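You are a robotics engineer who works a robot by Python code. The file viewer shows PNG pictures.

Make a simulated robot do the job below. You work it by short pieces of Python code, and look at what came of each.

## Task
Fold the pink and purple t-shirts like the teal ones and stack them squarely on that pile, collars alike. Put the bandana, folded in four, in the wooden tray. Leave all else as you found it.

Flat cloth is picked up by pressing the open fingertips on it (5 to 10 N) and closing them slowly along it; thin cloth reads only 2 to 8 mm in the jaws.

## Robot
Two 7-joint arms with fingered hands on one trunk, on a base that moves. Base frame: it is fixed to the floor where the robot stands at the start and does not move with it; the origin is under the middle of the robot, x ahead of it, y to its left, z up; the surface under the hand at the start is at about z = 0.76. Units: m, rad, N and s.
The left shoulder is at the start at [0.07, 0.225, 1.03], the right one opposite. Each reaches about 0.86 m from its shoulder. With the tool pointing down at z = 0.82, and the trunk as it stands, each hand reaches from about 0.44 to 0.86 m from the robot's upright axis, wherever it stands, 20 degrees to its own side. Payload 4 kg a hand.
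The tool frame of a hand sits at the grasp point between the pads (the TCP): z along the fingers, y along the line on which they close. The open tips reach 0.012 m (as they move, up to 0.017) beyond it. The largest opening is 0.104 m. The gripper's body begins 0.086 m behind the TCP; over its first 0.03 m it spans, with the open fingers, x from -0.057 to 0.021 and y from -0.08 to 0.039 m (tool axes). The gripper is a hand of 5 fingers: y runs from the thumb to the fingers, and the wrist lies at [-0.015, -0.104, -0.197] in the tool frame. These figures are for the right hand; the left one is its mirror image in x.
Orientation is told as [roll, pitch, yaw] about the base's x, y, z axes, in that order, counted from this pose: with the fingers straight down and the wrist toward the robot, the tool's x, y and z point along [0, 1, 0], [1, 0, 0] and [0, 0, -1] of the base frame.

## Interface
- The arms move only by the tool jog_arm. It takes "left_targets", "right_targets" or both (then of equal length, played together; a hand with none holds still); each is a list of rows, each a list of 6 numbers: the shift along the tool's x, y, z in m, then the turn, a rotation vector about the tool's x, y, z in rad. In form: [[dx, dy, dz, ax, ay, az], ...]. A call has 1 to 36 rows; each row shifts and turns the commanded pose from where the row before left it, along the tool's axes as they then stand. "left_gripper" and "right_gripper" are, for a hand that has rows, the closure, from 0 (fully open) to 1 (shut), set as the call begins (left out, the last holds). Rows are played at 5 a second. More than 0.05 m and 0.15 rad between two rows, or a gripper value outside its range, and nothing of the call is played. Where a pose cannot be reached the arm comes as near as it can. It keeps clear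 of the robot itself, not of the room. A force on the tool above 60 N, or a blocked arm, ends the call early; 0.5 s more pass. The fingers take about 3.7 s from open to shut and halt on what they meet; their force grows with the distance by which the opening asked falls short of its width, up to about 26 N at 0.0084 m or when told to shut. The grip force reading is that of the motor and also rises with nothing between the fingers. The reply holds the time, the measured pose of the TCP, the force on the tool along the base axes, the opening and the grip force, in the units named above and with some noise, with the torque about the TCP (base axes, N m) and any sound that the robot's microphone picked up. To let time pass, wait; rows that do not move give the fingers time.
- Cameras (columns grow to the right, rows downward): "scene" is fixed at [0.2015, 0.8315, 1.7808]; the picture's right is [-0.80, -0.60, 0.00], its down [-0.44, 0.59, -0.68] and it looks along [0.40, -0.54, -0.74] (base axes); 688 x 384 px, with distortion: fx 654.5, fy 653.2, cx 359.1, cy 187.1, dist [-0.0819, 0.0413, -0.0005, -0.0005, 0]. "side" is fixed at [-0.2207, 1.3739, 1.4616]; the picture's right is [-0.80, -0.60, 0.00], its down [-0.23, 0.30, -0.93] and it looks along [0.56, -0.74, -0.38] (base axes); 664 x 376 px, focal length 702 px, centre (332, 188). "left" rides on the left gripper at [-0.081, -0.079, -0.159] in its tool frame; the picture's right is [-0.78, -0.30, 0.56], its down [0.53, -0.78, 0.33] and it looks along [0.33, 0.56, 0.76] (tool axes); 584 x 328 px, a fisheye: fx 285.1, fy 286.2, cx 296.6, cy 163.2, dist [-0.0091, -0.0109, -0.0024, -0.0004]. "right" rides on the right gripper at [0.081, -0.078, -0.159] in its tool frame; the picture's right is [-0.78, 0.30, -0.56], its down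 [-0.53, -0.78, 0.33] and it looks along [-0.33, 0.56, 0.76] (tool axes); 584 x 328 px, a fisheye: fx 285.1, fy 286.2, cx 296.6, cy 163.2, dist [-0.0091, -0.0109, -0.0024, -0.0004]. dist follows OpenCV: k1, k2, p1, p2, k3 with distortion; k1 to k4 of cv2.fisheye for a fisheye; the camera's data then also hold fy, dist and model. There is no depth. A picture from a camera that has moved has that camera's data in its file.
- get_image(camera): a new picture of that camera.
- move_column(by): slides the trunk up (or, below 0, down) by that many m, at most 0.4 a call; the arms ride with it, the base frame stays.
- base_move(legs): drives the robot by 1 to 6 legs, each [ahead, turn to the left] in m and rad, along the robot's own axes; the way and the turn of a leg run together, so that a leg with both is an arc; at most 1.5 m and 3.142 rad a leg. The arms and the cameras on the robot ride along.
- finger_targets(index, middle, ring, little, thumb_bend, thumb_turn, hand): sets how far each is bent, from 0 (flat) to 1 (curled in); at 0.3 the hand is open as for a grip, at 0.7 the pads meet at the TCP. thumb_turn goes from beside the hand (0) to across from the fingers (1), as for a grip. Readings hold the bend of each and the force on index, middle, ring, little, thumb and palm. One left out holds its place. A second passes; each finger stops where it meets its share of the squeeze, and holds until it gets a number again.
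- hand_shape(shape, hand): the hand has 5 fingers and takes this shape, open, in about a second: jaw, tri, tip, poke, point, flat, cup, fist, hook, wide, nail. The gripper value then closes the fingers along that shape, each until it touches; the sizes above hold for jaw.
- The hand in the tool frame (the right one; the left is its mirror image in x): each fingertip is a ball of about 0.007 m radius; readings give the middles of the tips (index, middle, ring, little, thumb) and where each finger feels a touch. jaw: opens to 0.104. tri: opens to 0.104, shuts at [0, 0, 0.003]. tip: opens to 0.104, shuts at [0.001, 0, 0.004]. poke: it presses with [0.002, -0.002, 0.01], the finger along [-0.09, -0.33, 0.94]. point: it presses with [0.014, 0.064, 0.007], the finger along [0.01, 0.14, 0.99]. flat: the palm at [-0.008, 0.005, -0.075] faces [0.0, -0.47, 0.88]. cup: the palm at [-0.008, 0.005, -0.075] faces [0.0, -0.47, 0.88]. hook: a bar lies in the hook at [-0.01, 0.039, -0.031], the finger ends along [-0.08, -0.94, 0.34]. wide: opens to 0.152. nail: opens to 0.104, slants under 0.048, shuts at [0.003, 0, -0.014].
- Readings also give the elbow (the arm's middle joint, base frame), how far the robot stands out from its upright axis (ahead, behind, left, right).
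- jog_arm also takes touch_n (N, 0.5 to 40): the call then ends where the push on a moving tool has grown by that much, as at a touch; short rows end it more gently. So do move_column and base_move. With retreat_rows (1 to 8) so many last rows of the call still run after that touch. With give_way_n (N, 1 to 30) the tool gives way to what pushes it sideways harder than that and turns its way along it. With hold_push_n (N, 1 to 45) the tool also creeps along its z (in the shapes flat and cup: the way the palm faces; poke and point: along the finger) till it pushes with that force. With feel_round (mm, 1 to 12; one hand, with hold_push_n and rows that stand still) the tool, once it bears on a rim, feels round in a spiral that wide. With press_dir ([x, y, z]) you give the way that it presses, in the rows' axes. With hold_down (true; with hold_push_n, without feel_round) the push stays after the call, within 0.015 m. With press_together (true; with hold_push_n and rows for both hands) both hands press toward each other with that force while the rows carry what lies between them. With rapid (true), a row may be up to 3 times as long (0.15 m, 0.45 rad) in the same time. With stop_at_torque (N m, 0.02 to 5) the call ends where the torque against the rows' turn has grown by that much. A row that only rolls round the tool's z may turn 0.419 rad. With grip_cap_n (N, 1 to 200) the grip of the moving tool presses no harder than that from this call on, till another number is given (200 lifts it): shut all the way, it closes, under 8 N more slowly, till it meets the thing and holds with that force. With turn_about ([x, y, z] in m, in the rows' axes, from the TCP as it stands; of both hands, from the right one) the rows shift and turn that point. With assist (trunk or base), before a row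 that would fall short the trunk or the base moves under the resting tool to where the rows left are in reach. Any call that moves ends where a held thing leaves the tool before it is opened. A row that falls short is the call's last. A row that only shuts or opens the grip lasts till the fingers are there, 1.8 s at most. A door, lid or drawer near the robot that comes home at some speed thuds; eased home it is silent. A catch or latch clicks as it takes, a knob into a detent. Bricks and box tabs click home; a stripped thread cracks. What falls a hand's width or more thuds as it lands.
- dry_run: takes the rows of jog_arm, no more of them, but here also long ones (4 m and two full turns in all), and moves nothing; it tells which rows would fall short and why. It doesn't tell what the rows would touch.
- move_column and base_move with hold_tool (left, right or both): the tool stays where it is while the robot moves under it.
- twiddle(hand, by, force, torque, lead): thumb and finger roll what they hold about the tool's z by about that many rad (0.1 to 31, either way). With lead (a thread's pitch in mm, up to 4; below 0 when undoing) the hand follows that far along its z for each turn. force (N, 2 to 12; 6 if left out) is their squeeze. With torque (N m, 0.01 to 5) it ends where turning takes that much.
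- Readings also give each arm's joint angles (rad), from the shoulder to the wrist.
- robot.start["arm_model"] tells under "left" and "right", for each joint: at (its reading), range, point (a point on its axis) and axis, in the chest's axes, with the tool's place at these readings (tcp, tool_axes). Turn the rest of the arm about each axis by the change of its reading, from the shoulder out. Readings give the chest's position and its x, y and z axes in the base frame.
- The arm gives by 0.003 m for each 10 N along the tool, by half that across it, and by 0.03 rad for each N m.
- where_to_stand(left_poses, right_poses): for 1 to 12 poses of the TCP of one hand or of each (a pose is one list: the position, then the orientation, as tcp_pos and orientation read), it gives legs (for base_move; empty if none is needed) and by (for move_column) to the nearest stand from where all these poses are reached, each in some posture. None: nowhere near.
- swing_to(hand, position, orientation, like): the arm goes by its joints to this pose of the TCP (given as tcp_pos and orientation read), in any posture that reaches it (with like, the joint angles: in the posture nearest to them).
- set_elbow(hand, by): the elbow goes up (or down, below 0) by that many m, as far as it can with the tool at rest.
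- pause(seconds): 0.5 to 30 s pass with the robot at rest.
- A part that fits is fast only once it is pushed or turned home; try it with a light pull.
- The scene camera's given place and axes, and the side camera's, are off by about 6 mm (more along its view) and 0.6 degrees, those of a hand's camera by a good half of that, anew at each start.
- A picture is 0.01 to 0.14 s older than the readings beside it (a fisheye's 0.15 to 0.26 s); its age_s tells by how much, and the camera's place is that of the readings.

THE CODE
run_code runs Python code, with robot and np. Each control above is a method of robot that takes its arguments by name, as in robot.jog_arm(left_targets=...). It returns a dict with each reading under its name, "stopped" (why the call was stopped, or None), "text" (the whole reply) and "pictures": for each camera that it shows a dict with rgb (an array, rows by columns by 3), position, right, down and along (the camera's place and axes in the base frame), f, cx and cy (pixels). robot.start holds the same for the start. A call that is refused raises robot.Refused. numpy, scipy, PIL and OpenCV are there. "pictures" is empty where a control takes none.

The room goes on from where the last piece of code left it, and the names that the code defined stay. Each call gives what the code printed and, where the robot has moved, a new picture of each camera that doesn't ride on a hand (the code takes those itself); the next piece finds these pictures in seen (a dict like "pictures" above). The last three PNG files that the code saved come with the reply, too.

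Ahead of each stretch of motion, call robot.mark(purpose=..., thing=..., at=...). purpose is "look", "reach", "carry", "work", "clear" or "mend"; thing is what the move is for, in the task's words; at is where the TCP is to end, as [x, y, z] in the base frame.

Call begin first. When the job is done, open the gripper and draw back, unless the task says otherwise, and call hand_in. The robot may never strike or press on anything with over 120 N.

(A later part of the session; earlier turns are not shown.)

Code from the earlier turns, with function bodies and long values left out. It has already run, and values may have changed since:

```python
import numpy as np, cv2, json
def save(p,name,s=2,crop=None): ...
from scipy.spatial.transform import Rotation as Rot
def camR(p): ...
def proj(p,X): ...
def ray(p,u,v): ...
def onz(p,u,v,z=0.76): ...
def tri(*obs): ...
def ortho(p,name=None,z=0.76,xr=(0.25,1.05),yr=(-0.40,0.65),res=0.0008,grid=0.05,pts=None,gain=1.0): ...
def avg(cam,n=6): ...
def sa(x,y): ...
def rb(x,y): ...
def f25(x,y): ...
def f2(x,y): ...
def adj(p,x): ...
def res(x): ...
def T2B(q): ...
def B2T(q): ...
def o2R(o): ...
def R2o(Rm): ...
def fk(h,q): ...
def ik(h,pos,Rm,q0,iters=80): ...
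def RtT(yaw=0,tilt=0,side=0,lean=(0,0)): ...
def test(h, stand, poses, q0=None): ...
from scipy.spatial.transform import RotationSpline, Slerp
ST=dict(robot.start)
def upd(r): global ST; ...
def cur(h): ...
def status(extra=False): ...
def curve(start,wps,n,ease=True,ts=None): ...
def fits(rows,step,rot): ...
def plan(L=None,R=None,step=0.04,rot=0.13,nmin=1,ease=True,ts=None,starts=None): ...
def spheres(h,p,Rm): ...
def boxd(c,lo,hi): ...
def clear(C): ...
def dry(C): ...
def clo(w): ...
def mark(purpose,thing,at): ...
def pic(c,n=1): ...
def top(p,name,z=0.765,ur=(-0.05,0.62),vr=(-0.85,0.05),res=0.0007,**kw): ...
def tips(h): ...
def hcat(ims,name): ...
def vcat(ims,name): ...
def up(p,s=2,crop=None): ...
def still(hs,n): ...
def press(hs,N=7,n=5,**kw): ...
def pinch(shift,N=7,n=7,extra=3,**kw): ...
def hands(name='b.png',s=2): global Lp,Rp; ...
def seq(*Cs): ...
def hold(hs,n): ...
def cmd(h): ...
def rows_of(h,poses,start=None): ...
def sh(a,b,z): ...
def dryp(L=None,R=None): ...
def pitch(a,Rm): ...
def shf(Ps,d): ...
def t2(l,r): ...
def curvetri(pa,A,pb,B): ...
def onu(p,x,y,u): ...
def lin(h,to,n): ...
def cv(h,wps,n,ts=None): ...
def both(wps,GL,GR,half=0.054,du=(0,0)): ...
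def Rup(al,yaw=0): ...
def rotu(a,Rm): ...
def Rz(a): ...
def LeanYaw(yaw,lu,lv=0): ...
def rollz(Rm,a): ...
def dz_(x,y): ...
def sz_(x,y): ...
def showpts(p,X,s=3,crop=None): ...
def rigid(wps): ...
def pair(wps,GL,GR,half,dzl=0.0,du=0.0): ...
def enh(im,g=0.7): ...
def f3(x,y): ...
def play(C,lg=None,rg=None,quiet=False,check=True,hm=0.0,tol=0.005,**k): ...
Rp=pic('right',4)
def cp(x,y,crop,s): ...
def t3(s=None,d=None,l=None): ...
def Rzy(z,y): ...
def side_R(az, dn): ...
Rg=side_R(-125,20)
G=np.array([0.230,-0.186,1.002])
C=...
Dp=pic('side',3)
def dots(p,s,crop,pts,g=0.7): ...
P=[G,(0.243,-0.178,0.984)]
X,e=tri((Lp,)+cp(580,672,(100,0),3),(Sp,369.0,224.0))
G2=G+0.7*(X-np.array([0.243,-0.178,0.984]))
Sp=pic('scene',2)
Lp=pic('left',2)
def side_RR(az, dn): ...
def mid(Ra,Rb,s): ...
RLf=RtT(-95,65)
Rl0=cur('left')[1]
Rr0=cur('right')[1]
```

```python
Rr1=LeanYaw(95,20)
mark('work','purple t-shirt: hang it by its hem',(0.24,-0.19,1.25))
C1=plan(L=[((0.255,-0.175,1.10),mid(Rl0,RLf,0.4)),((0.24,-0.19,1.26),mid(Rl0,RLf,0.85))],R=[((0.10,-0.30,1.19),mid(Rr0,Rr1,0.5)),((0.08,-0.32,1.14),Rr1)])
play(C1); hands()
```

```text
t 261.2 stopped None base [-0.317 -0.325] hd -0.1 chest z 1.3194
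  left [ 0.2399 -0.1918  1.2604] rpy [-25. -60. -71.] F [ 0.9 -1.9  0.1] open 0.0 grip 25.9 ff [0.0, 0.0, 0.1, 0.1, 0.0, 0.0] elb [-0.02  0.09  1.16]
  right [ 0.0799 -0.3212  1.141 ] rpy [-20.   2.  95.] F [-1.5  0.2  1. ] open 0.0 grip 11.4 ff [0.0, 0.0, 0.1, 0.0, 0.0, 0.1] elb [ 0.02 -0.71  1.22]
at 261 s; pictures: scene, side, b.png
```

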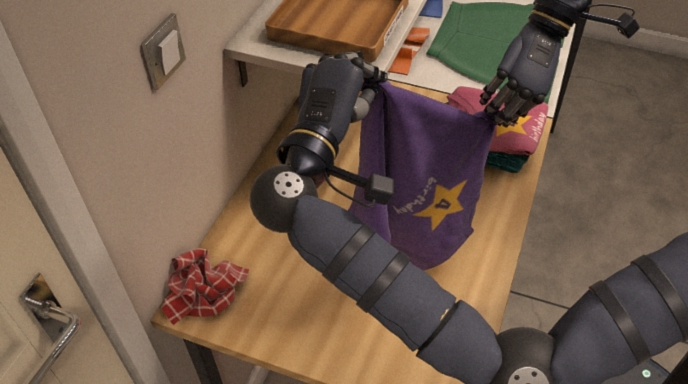

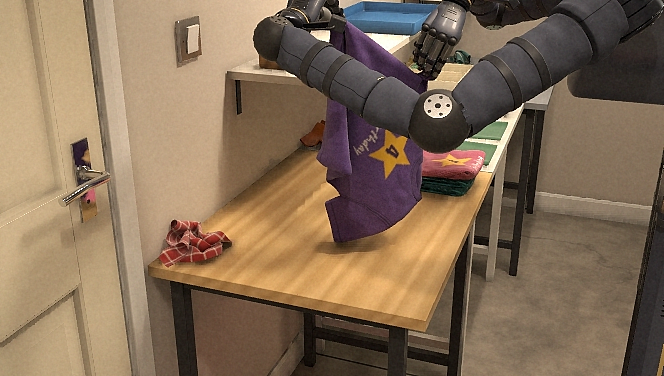

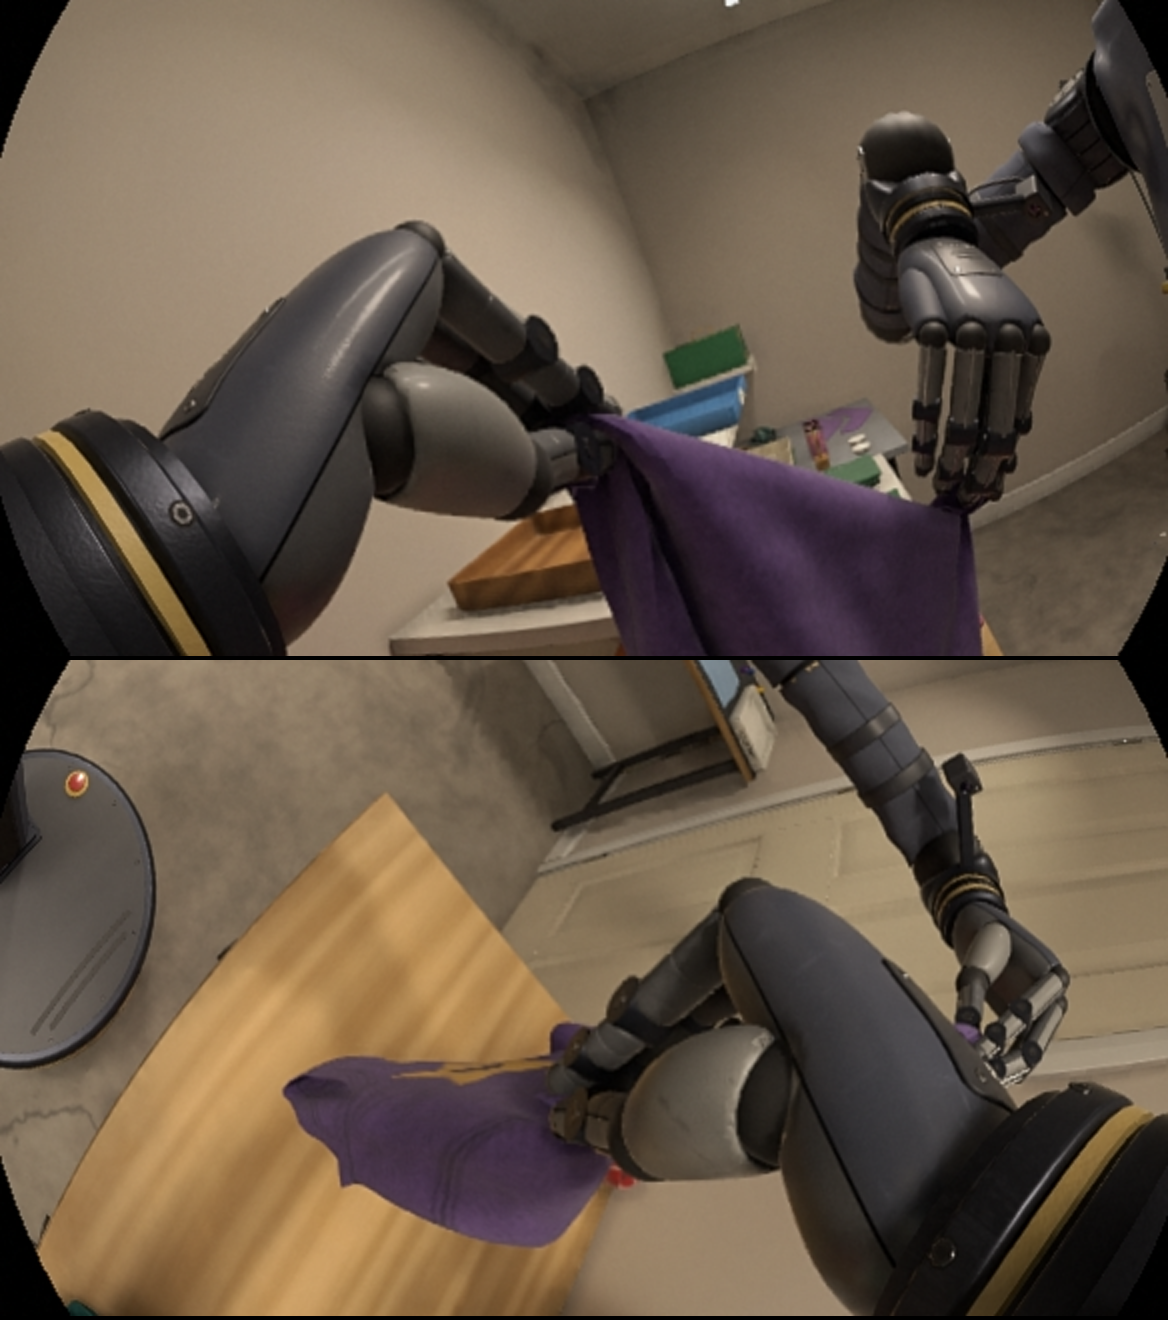

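```python
mark('clear','purple t-shirt sleeve',(0.05,-0.46,1.10))
pl,Rl=cur('left'); pr,Rr=cur('right')
Ca={'left':lin('left',((0.225,-0.205,1.32),RLf),4),'right':lin('right',((0.10,-0.30,1.13),Rr),4)}
C2=plan(L=[((0.20,-0.22,1.37),RLf)],R=[((0.05,-0.40,1.12),RtT(70,35)),((0.05,-0.46,1.10),mid(RtT(65,35),side_RR(70,30),0.6))],starts={h:Ca[h][-1] for h in Ca})
play(seq(Ca,C2),rg=clo(0.055)); 
Sp=pic('scene',3); Dp=pic('side',3); Rp=pic('right',3)
vcat([up(Rp,2),np.hstack([enh(up(Sp,3,(250,0,500,300))),enh(up(Dp,3,(230,0,480,300)))])],'z1.png')
```

```text
Traceback (most recent call last):
  File "code73", line 5, in <module>
    play(seq(Ca,C2),rg=clo(0.055));
    ~~~~^^^^^^^^^^^^^^^^^^^^^^^^^^
  File "code59", line 9, in play
    t=dry(Cd); assert t.startswith('every'),t
                      ~~~~~~~~~~~~^^^^^^^^^
AssertionError: right hand would fall short: row 22 (row 22: joint 4 at its end (1 is at the shoulder); short by 0.002 m and 0.052 rad; the last pose is in reach with the trunk moved by 0.05 m; with assist the robot looks for a place from which the rows are in reach)
left fingertips at the last pose, as now bent (base frame): [[0.54, 0.242, 1.371], [0.559, 0.247, 1.368], [0.573, 0.253, 1.37], [0.585, 0.266, 1.376], [0.546, 0.248, 1.363]]
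right fingertips at the last pose, as now bent (base frame): [[0.467, -0.017, 1.102], [0.477, -0.025, 1.09], [0.481, -0.04, 1.082], [0.49, -0.056, 1.081], [0.462, -0.026, 1.092]]
at 261 s; pictures: scene, side
```

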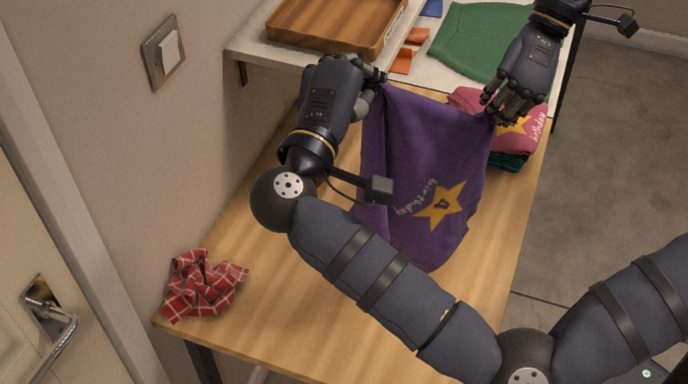

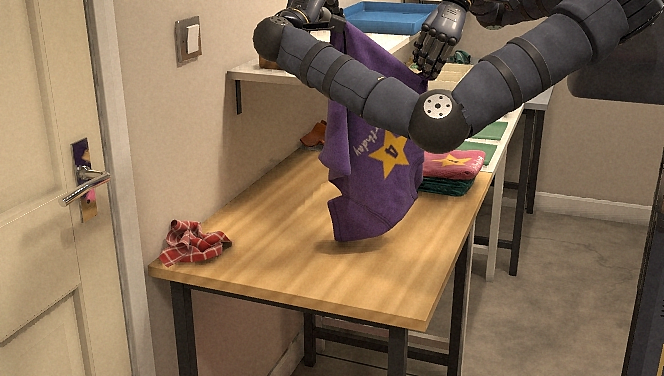

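```python
mark('clear','purple t-shirt sleeve',(0.11,-0.43,1.08))
C2=plan(L=[((0.20,-0.22,1.37),RLf)],R=[((0.09,-0.38,1.11),RtT(80,25)),((0.11,-0.43,1.08),RtT(70,40))],starts={h:Ca[h][-1] for h in Ca})
play(seq(Ca,C2),rg=clo(0.055)); 
Sp=pic('scene',3); Dp=pic('side',3); Rp=pic('right',3)
vcat([up(Rp,2),np.hstack([enh(up(Sp,3,(250,0,500,300))),enh(up(Dp,3,(230,0,480,300)))])],'z1.png')
```

```text
t 265.4 stopped None base [-0.317 -0.325] hd -0.1 chest z 1.3196
  left [ 0.2001 -0.2193  1.3694] rpy [  1. -65. -96.] F [ 1.4 -3.   1.2] open 0.0 grip 26.1 ff [0.1, 0.0, 0.0, 0.0, 0.0, 0.0] elb [-0.01  0.08  1.18]
  right [ 0.1095 -0.4296  1.0801] rpy [  0. -40.  70.] F [1.2 0.6 3. ] open 0.0545 grip 0.2 ff [0.1, 0.0, 0.0, 0.1, 0.1, 0.0] elb [-0.18 -0.83  1.16]
at 266 s; pictures: scene, side, z1.png
```

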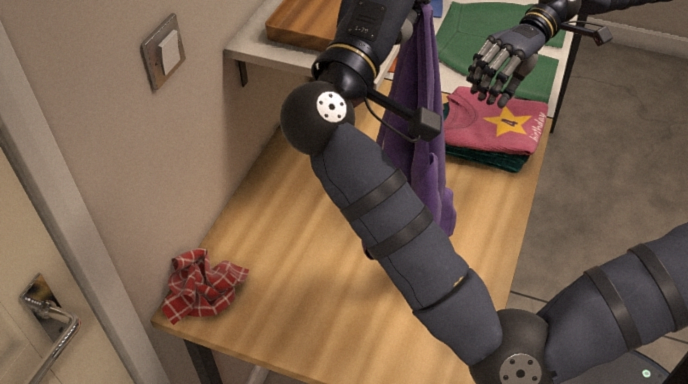

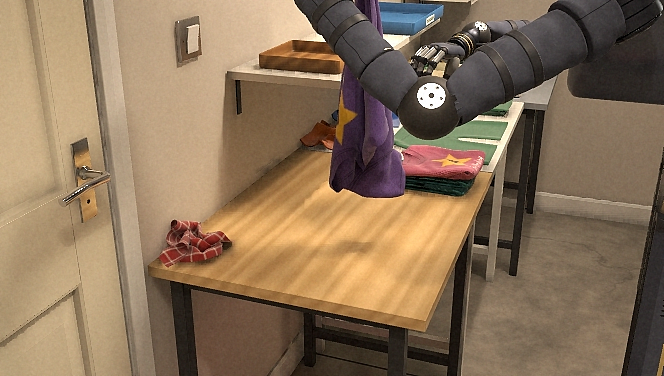

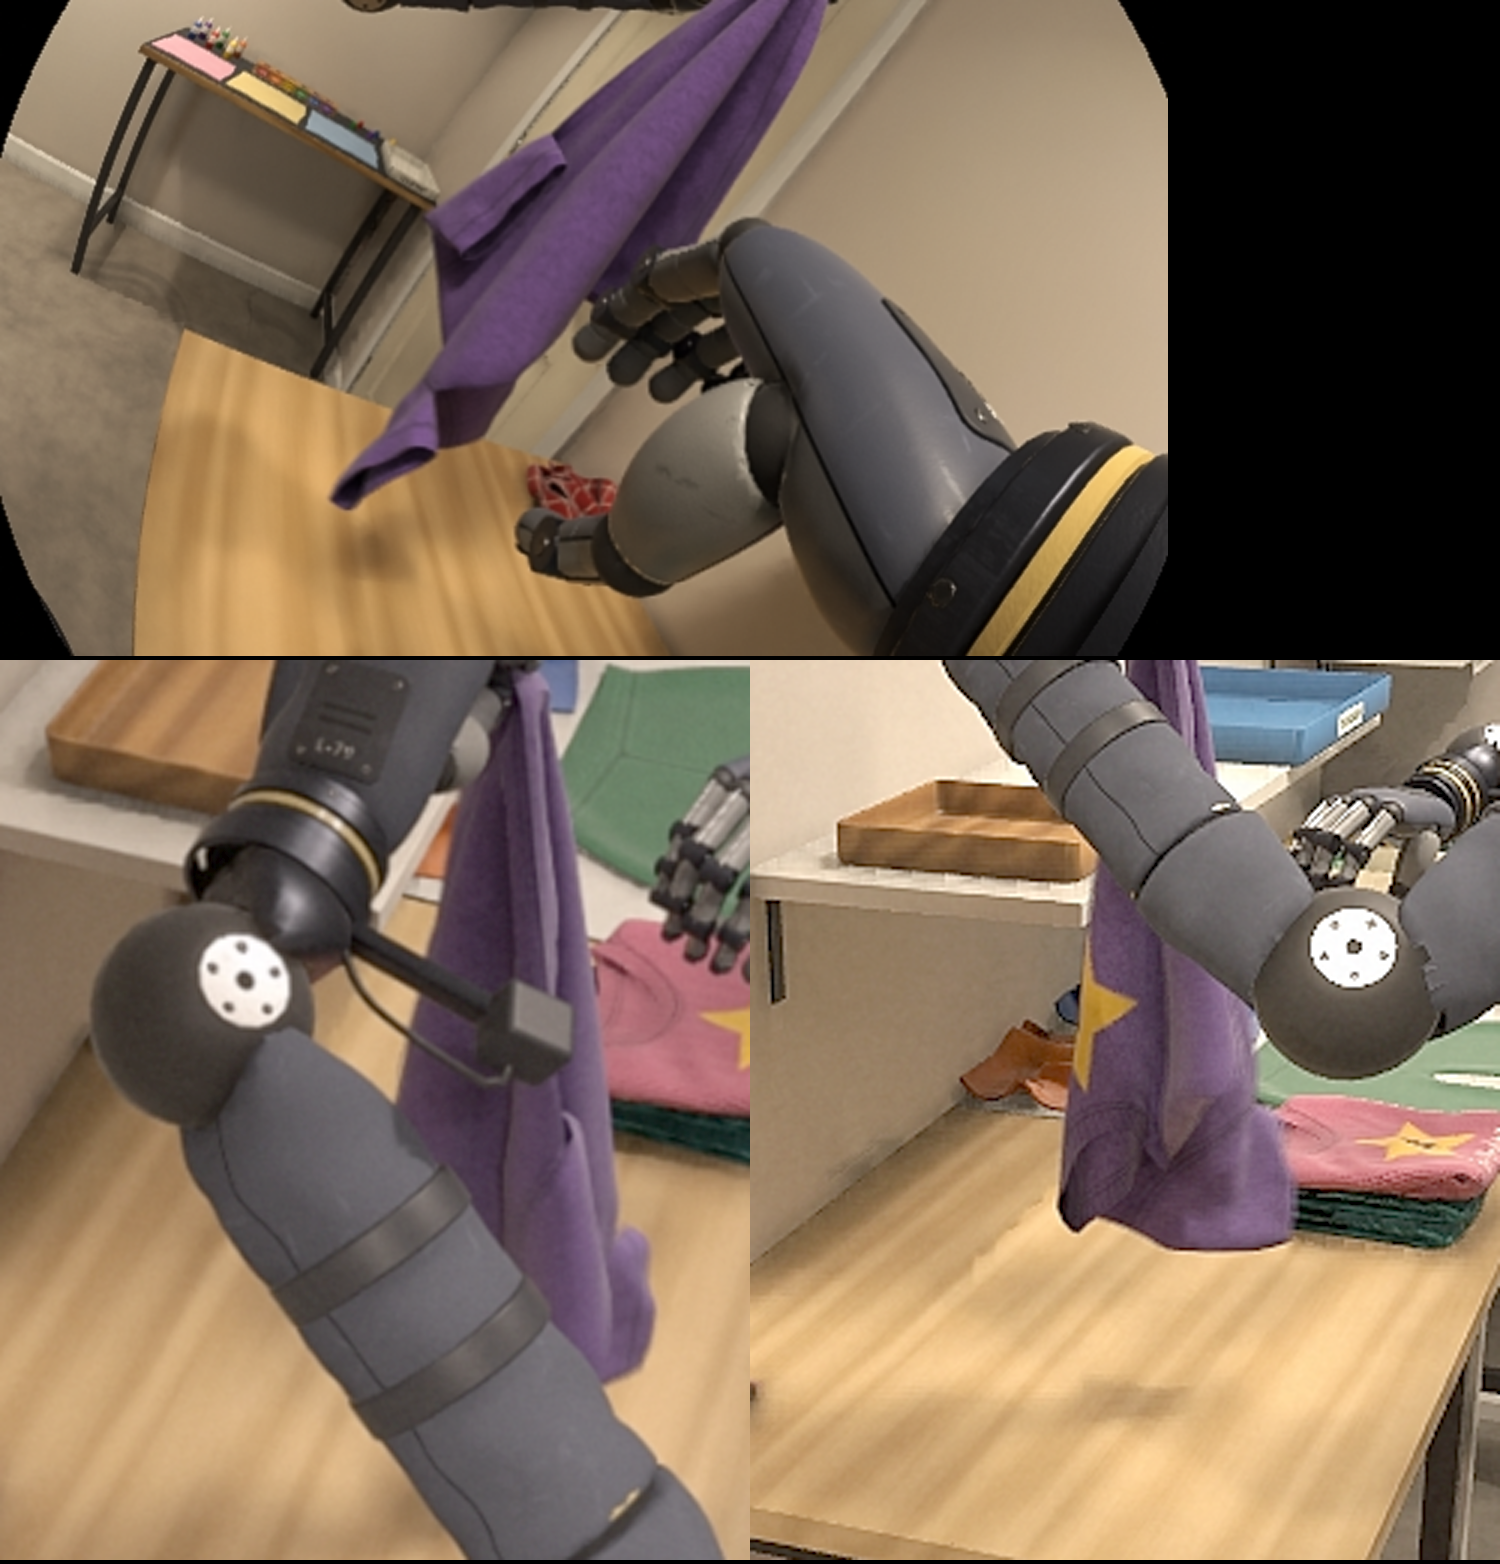

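```python
import time; time.sleep(1.5)
Sp=pic('scene',2); Dp=pic('side',2); Rp=pic('right',2); Lp=pic('left',2)
vcat([enh(up(Rp,4,(150,0,450,280))),enh(up(Lp,2))],'z1.png')
hcat([enh(up(Sp,4,(340,0,500,280))),enh(up(Dp,5,(300,0,440,220)))],'z2.png')
```

```text
at 270 s; pictures: z1.png, z2.png
```

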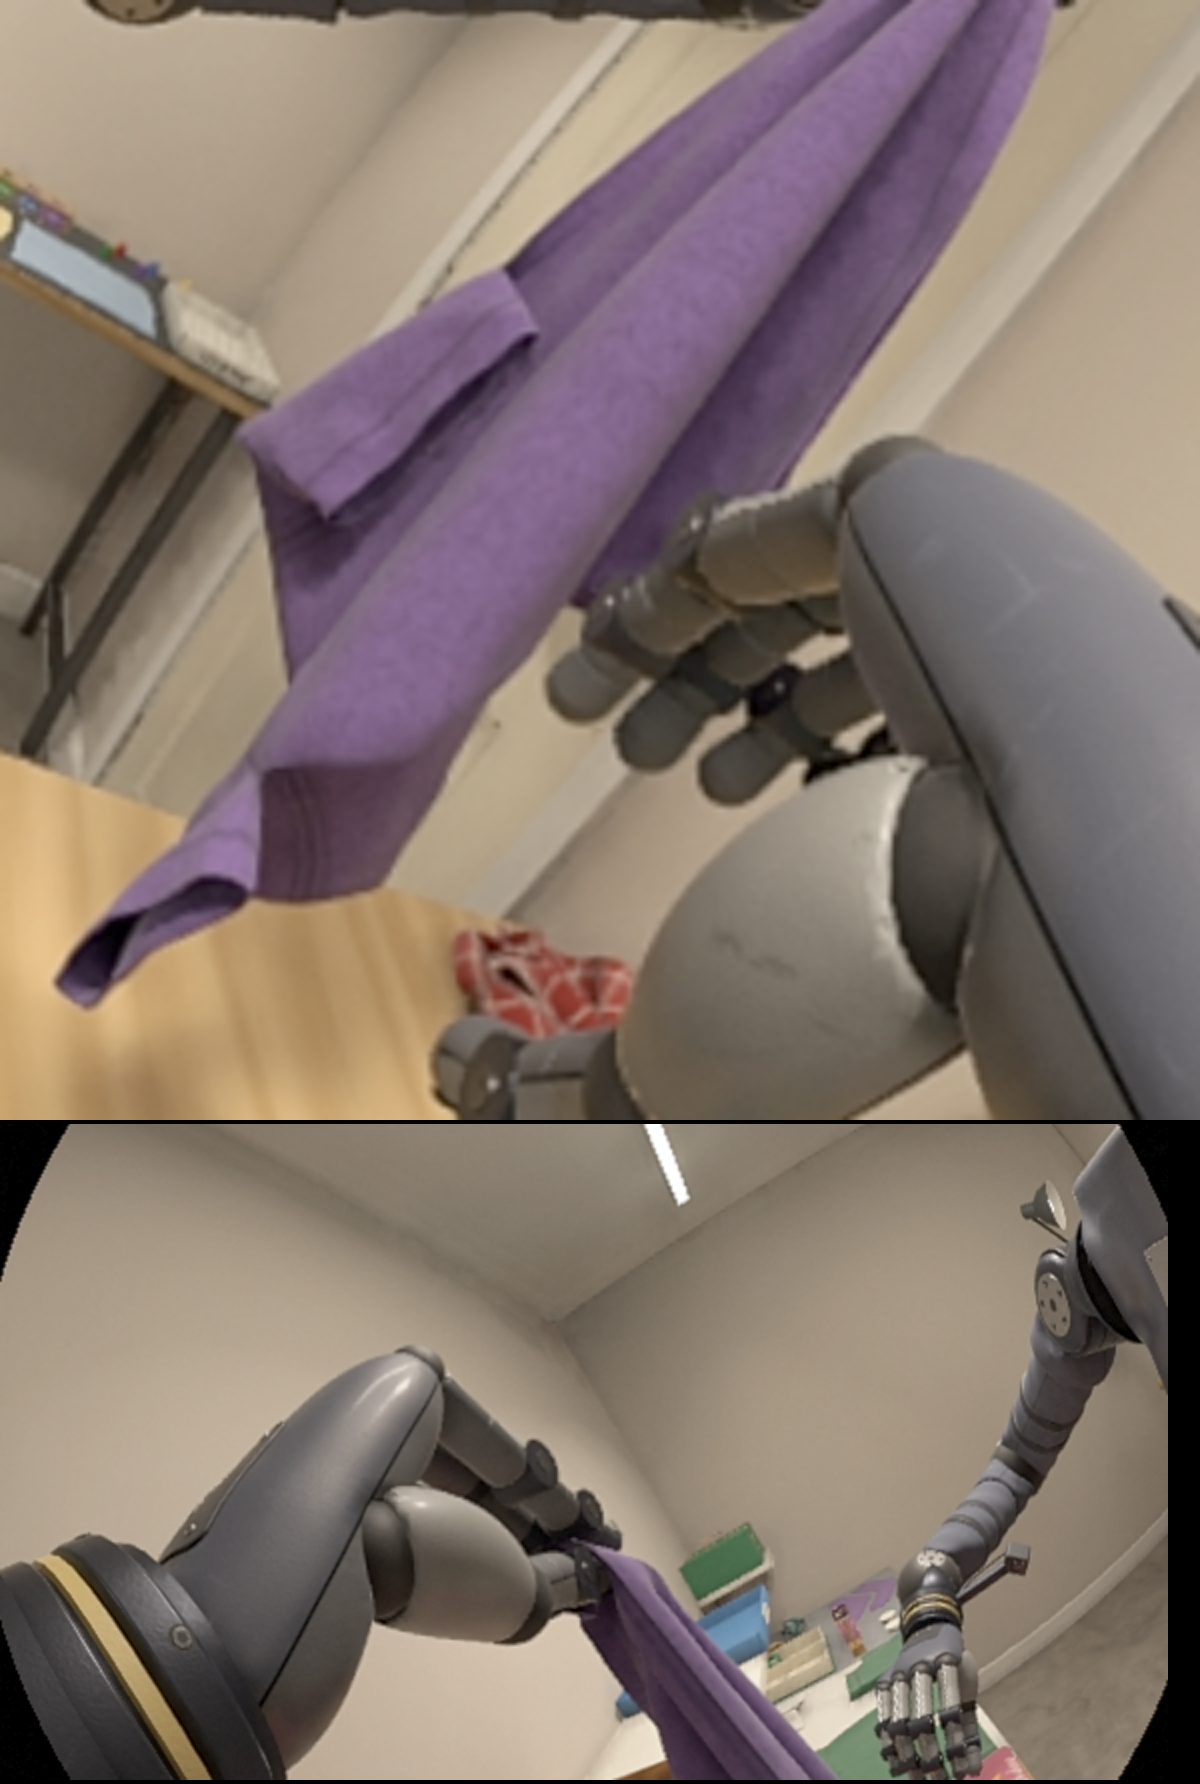

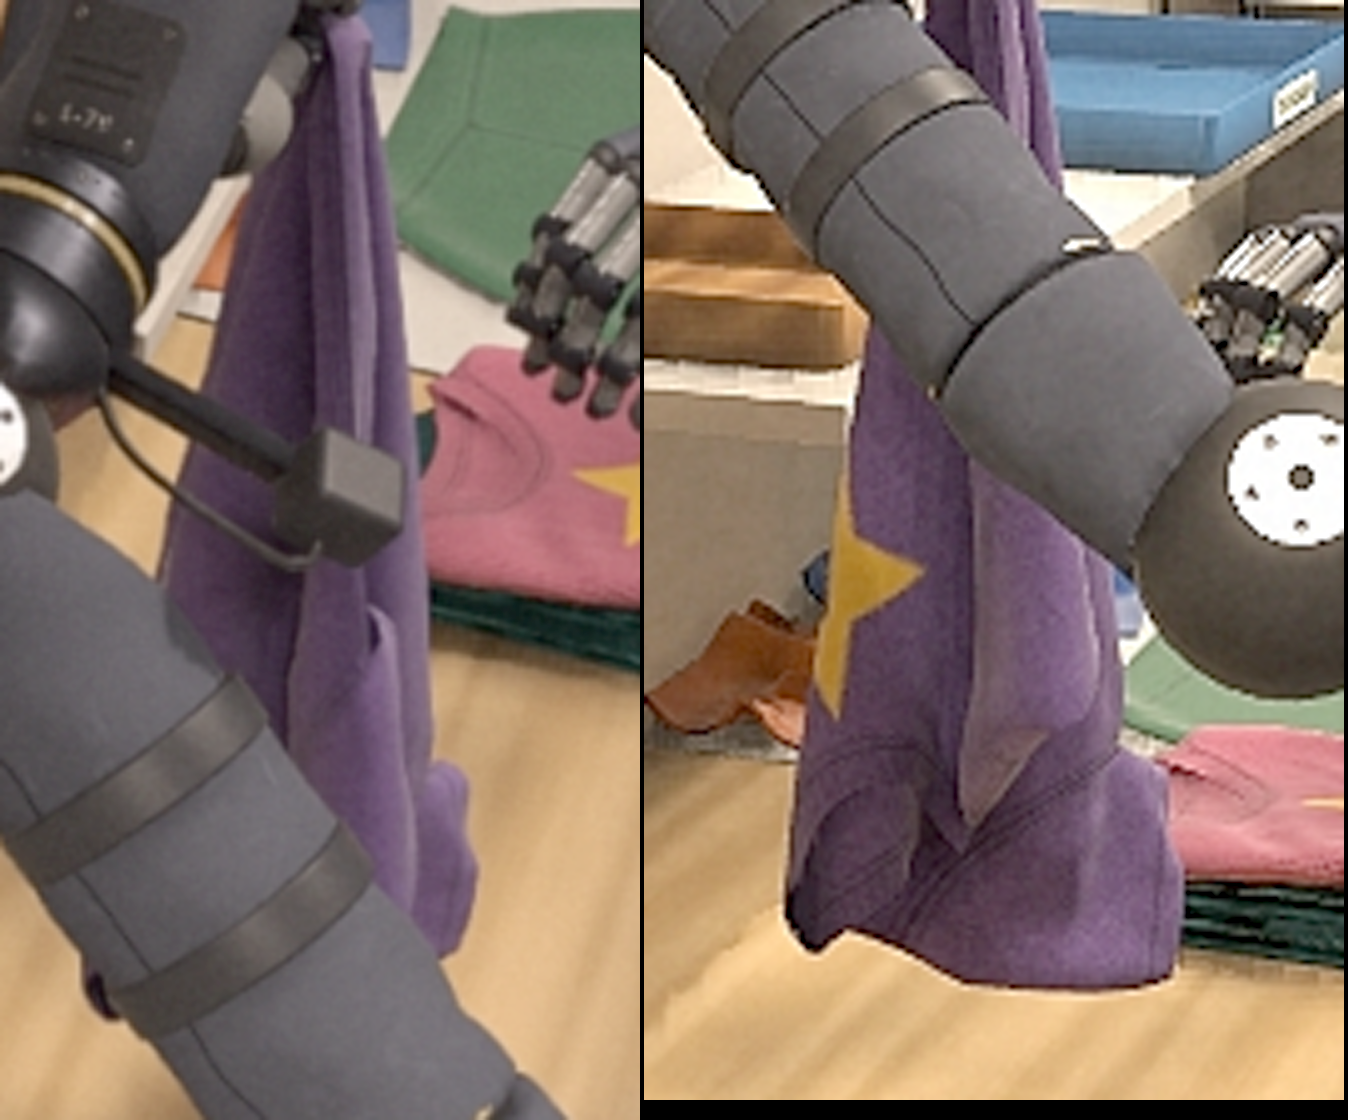

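```python
for yw,rl in ((-115,45),(-125,30),(-105,60),(-135,20)):
    RL2=rollz(RtT(yw,65),rl)
    C=plan(L=[((0.15,-0.18,1.35),RL2)],R=[((0.19,-0.37,1.02),side_RR(100,20))])
    print(yw,rl,len(C['left']),clear(C),dryp(C['left'],C['right'])[:500])
print(ST['left_joint angles'],ST['right_joint angles'])
```

```text
-115 45 14 {'left': {'shelf': np.float64(0.346), 'wall': np.float64(0.232), 'table': np.float64(0.527)}, 'right': {'shelf': np.float64(0.045), 'wall': np.float64(0.322), 'table': np.float64(0.226)}, 'hands': np.float64(0.308)} every row is in reach
-125 30 14 {'left': {'shelf': np.float64(0.344), 'wall': np.float64(0.219), 'table': np.float64(0.53)}, 'right': {'shelf': np.float64(0.045), 'wall': np.float64(0.322), 'table': np.float64(0.226)}, 'hands': np.float64(0.308)} every row is in reach
-105 60 14 {'left': {'shelf': np.float64(0.346), 'wall': np.float64(0.25), 'table': np.float64(0.528)}, 'right': {'shelf': np.float64(0.045), 'wall': np.float64(0.322), 'table': np.float64(0.226)}, 'hands': np.float64(0.309)} every row is in reach
-135 20 14 {'left': {'shelf': np.float64(0.338), 'wall': np.float64(0.206), 'table': np.float64(0.536)}, 'right': {'shelf': np.float64(0.045), 'wall': np.float64(0.322), 'table': np.float64(0.226)}, 'hands': np.float64(0.309)} every row is in reach
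[0.979, 0.614, -0.421, 1.517, 2.478, -1.208, -0.962] [0.297, 1.068, -0.614, 2.133, 2.035, -0.511, -1.054]
at 270 s; pictures: scene, side
```

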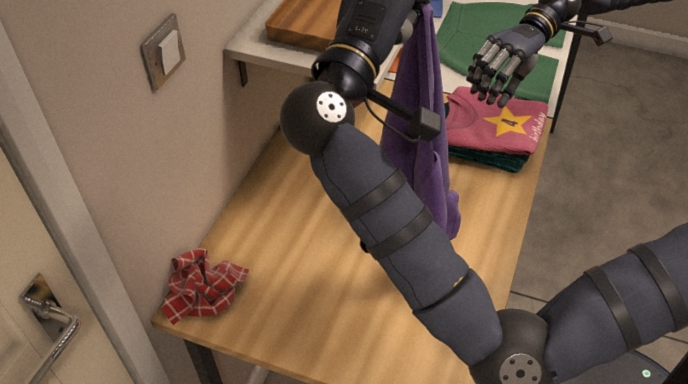

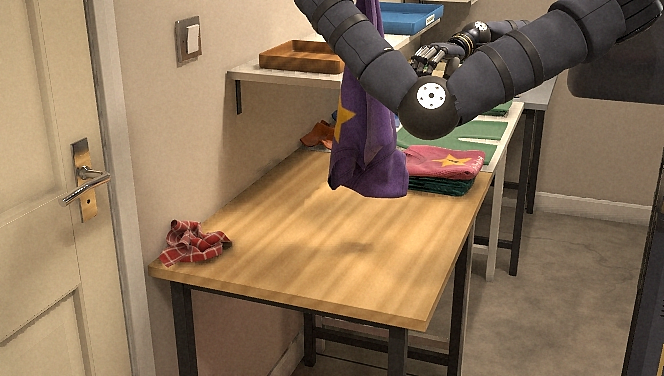

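```python
RL2=rollz(RtT(-128,65),35)
mark('reach','purple t-shirt second hem corner',(0.17,-0.37,1.02))
C=plan(L=[((0.15,-0.18,1.35),RL2)],R=[((0.17,-0.37,1.02),side_RR(100,20))],nmin=16)
play(C); time.sleep(2.5)
Sp=pic('scene',2); Dp=pic('side',2); Rp=pic('right',2)
vcat([enh(up(Rp,3,(100,0,500,328))),np.hstack([enh(up(Sp,3,(340,0,540,280))),enh(up(Dp,4,(300,0,460,210)))])],'z1.png')
```

```text
Traceback (most recent call last):
  File "code77", line 4, in <module>
    play(C); time.sleep(2.5)
    ~~~~^^^
  File "code59", line 9, in play
    t=dry(Cd); assert t.startswith('every'),t
                      ~~~~~~~~~~~~^^^^^^^^^
AssertionError: left hand would fall short: row 15 (row 15: joint 5, 6 at its end (1 is at the shoulder); short by 0.003 m and 0.052 rad; no clear posture reaches the last pose from here; it does with the base 0.1 m ahead and 0.0 to the left; it does with the tool turned by [0.175, -0.14, 0.14] rad about the base axes; with assist the robot looks for a place from which the rows are in reach)
left fingertips at the last pose, as now bent (base frame): [[0.479, 0.272, 1.347], [0.494, 0.262, 1.355], [0.505, 0.257, 1.365], [0.518, 0.26, 1.378], [0.49, 0.27, 1.345]]
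right fingertips at the last pose, as now bent (base frame): [[0.587, 0.115, 1.024], [0.588, 0.109, 1.008], [0.593, 0.101, 0.993], [0.602, 0.088, 0.984], [0.524, 0.081, 1.019]]
at 270 s; pictures: scene, side
```

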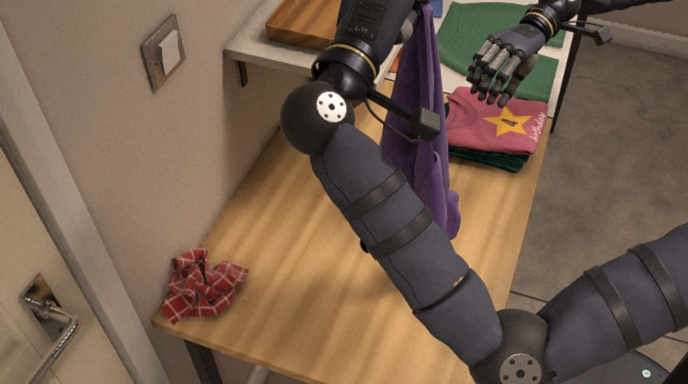

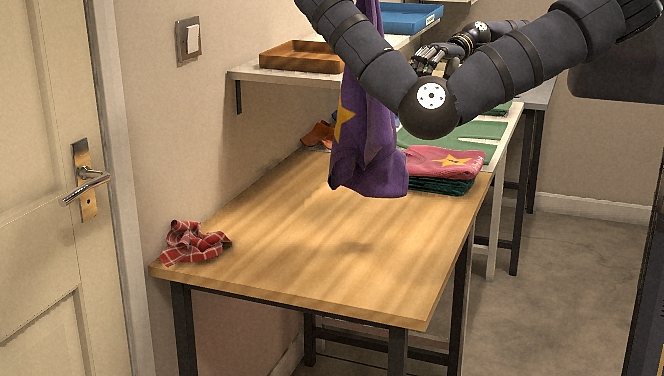

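```python
RL2=rollz(RtT(-120,65),36)
C=plan(L=[((0.15,-0.18,1.35),RL2)],R=[((0.17,-0.37,1.02),side_RR(100,20))],nmin=15)
play(C); time.sleep(2.5)
Sp=pic('scene',2); Dp=pic('side',2); Rp=pic('right',2)
vcat([enh(up(Rp,3,(100,0,500,328))),np.hstack([enh(up(Sp,3,(340,0,540,280))),enh(up(Dp,4,(300,0,460,210)))])],'z1.png')
```

```text
t 273.7 stopped None base [-0.317 -0.325] hd -0.1 chest z 1.3186
  left [ 0.1481 -0.1815  1.3501] rpy [  51.  -47. -179.] F [ 1.4 -1.7  1.6] open 0.0 grip 25.6 ff [0.1, 0.0, 0.0, 0.0, 0.0, 0.0] elb [0.04 0.04 1.24]
  right [ 0.1699 -0.37    1.02  ] rpy [70.  0. 10.] F [4.2 0.3 2.4] open 0.0545 grip 0.1 ff [0.0, 0.1, 0.1, 0.0, 0.0, 0.0] elb [-0.11 -0.79  1.14]
at 276 s; pictures: scene, side, z1.png
```

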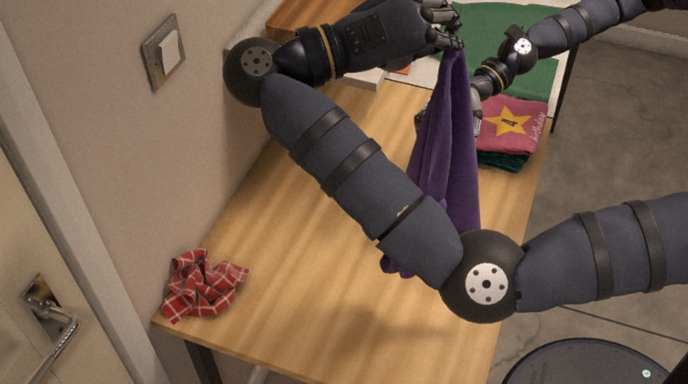

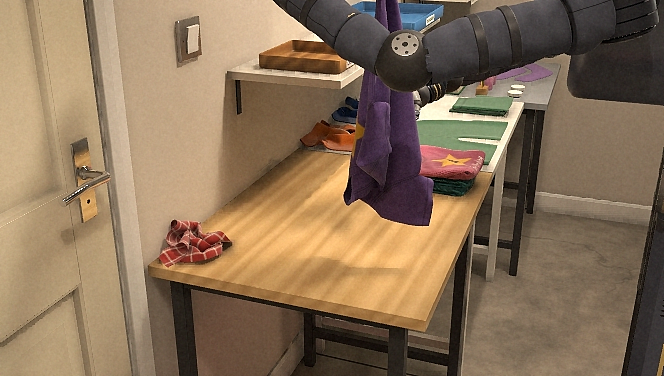

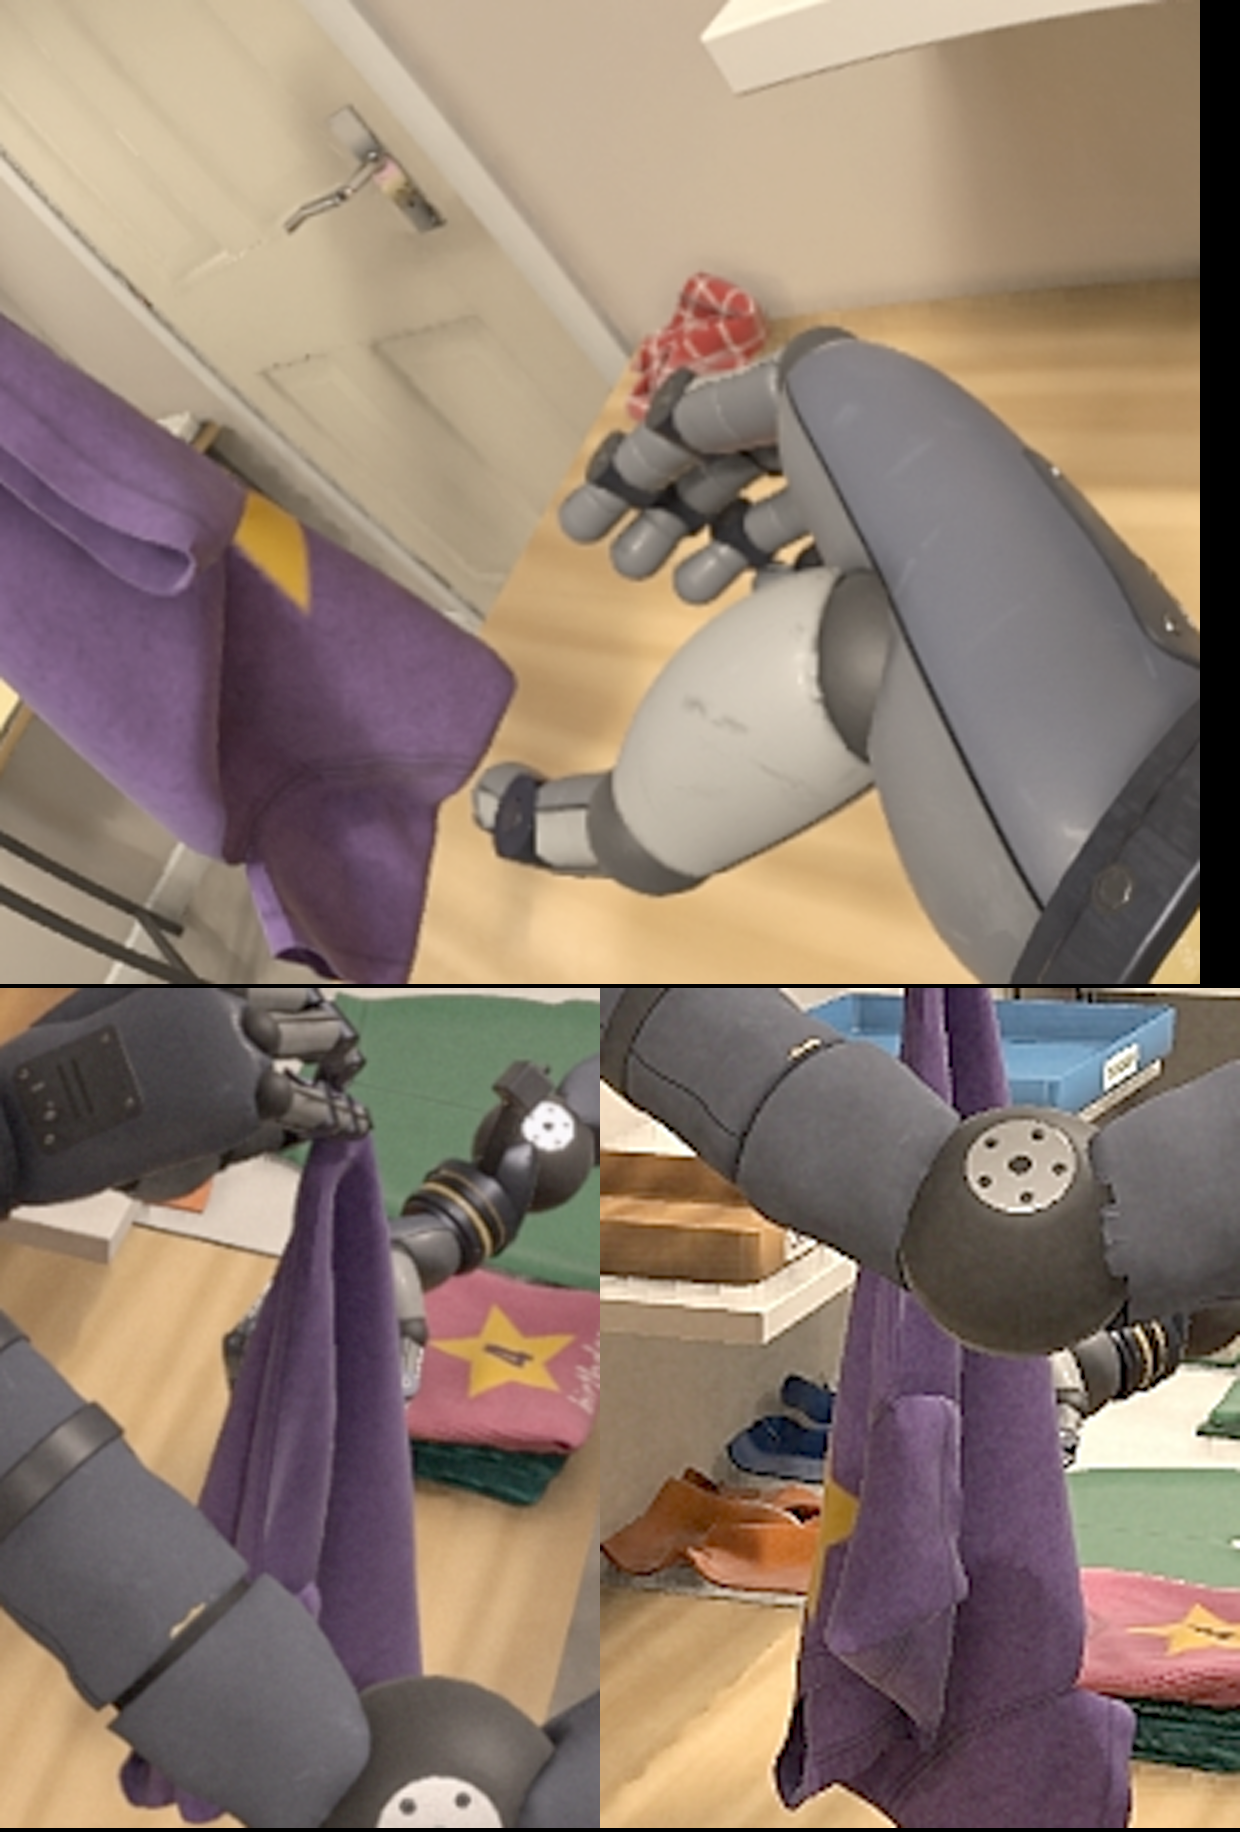

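```python
Rp=pic('right',3); Rp1=Rp
vcat([enh(up(Rp,4,(0,0,330,328)))],'z1.png')
pc=Rp['position']; d=ray(Rp,163,192); print(pc,d)
for t in (0.2,0.24,0.28,0.32,0.36): 
    X=pc+t*d; print(t,X.round(3),np.linalg.norm(X-cur('left')[0]).round(3))
```

```text
[ 0.11509642 -0.50437566  1.1493    ] [ 0.12086018  0.93803896 -0.32477027]
0.2 [ 0.139 -0.317  1.084] 0.298
0.24 [ 0.144 -0.279  1.071] 0.295
0.28 [ 0.149 -0.242  1.058] 0.298
0.32 [ 0.154 -0.204  1.045] 0.306
0.36 [ 0.159 -0.167  1.032] 0.318
at 276 s; pictures: z1.png
```

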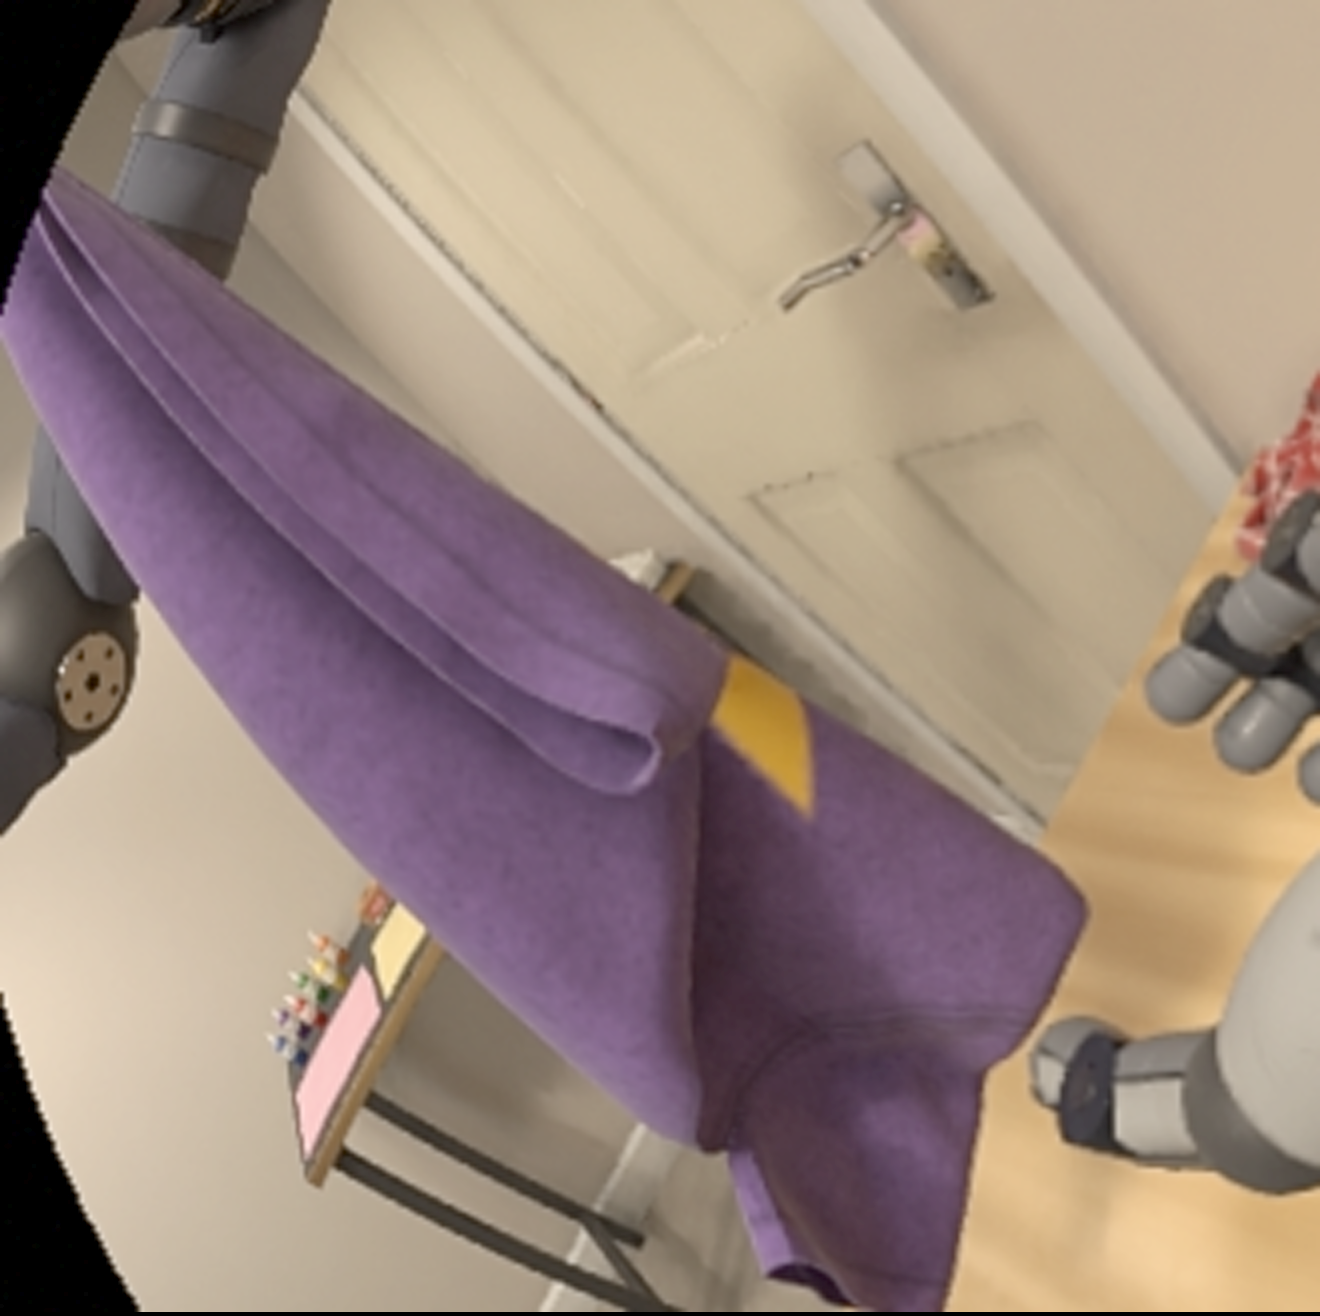

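```python
Rg=side_RR(72,20); G=np.array([0.152,-0.235,1.075])
mark('reach','purple t-shirt second hem corner',G)
C=plan(R=[(G-0.075*Rg[:,2],Rg)])
play(C,rg=clo(0.046)); time.sleep(0.5)
Rp=pic('right',3)
vcat([enh(up(Rp,4,(80,0,430,328)))],'z1.png')
```

```text
t 277.1 stopped None base [-0.317 -0.325] hd -0.1 chest z 1.3186
  left [ 0.1483 -0.1814  1.35  ] rpy [  51.  -47. -179.] F [ 2.1 -1.5  2.3] open 0.0 grip 25.4 ff [0.1, 0.0, 0.0, 0.0, 0.0, 0.0] elb [0.04 0.04 1.24]
  right [ 0.1301 -0.3014  1.1003] rpy [ 70.   0. -18.] F [ 4.4 -0.4  4.1] open 0.0448 grip 0.0 ff [0.0, 0.1, 0.0, 0.0, 0.0, 0.0] elb [ 0.   -0.75  1.23]
at 277 s; pictures: scene, side, z1.png
```

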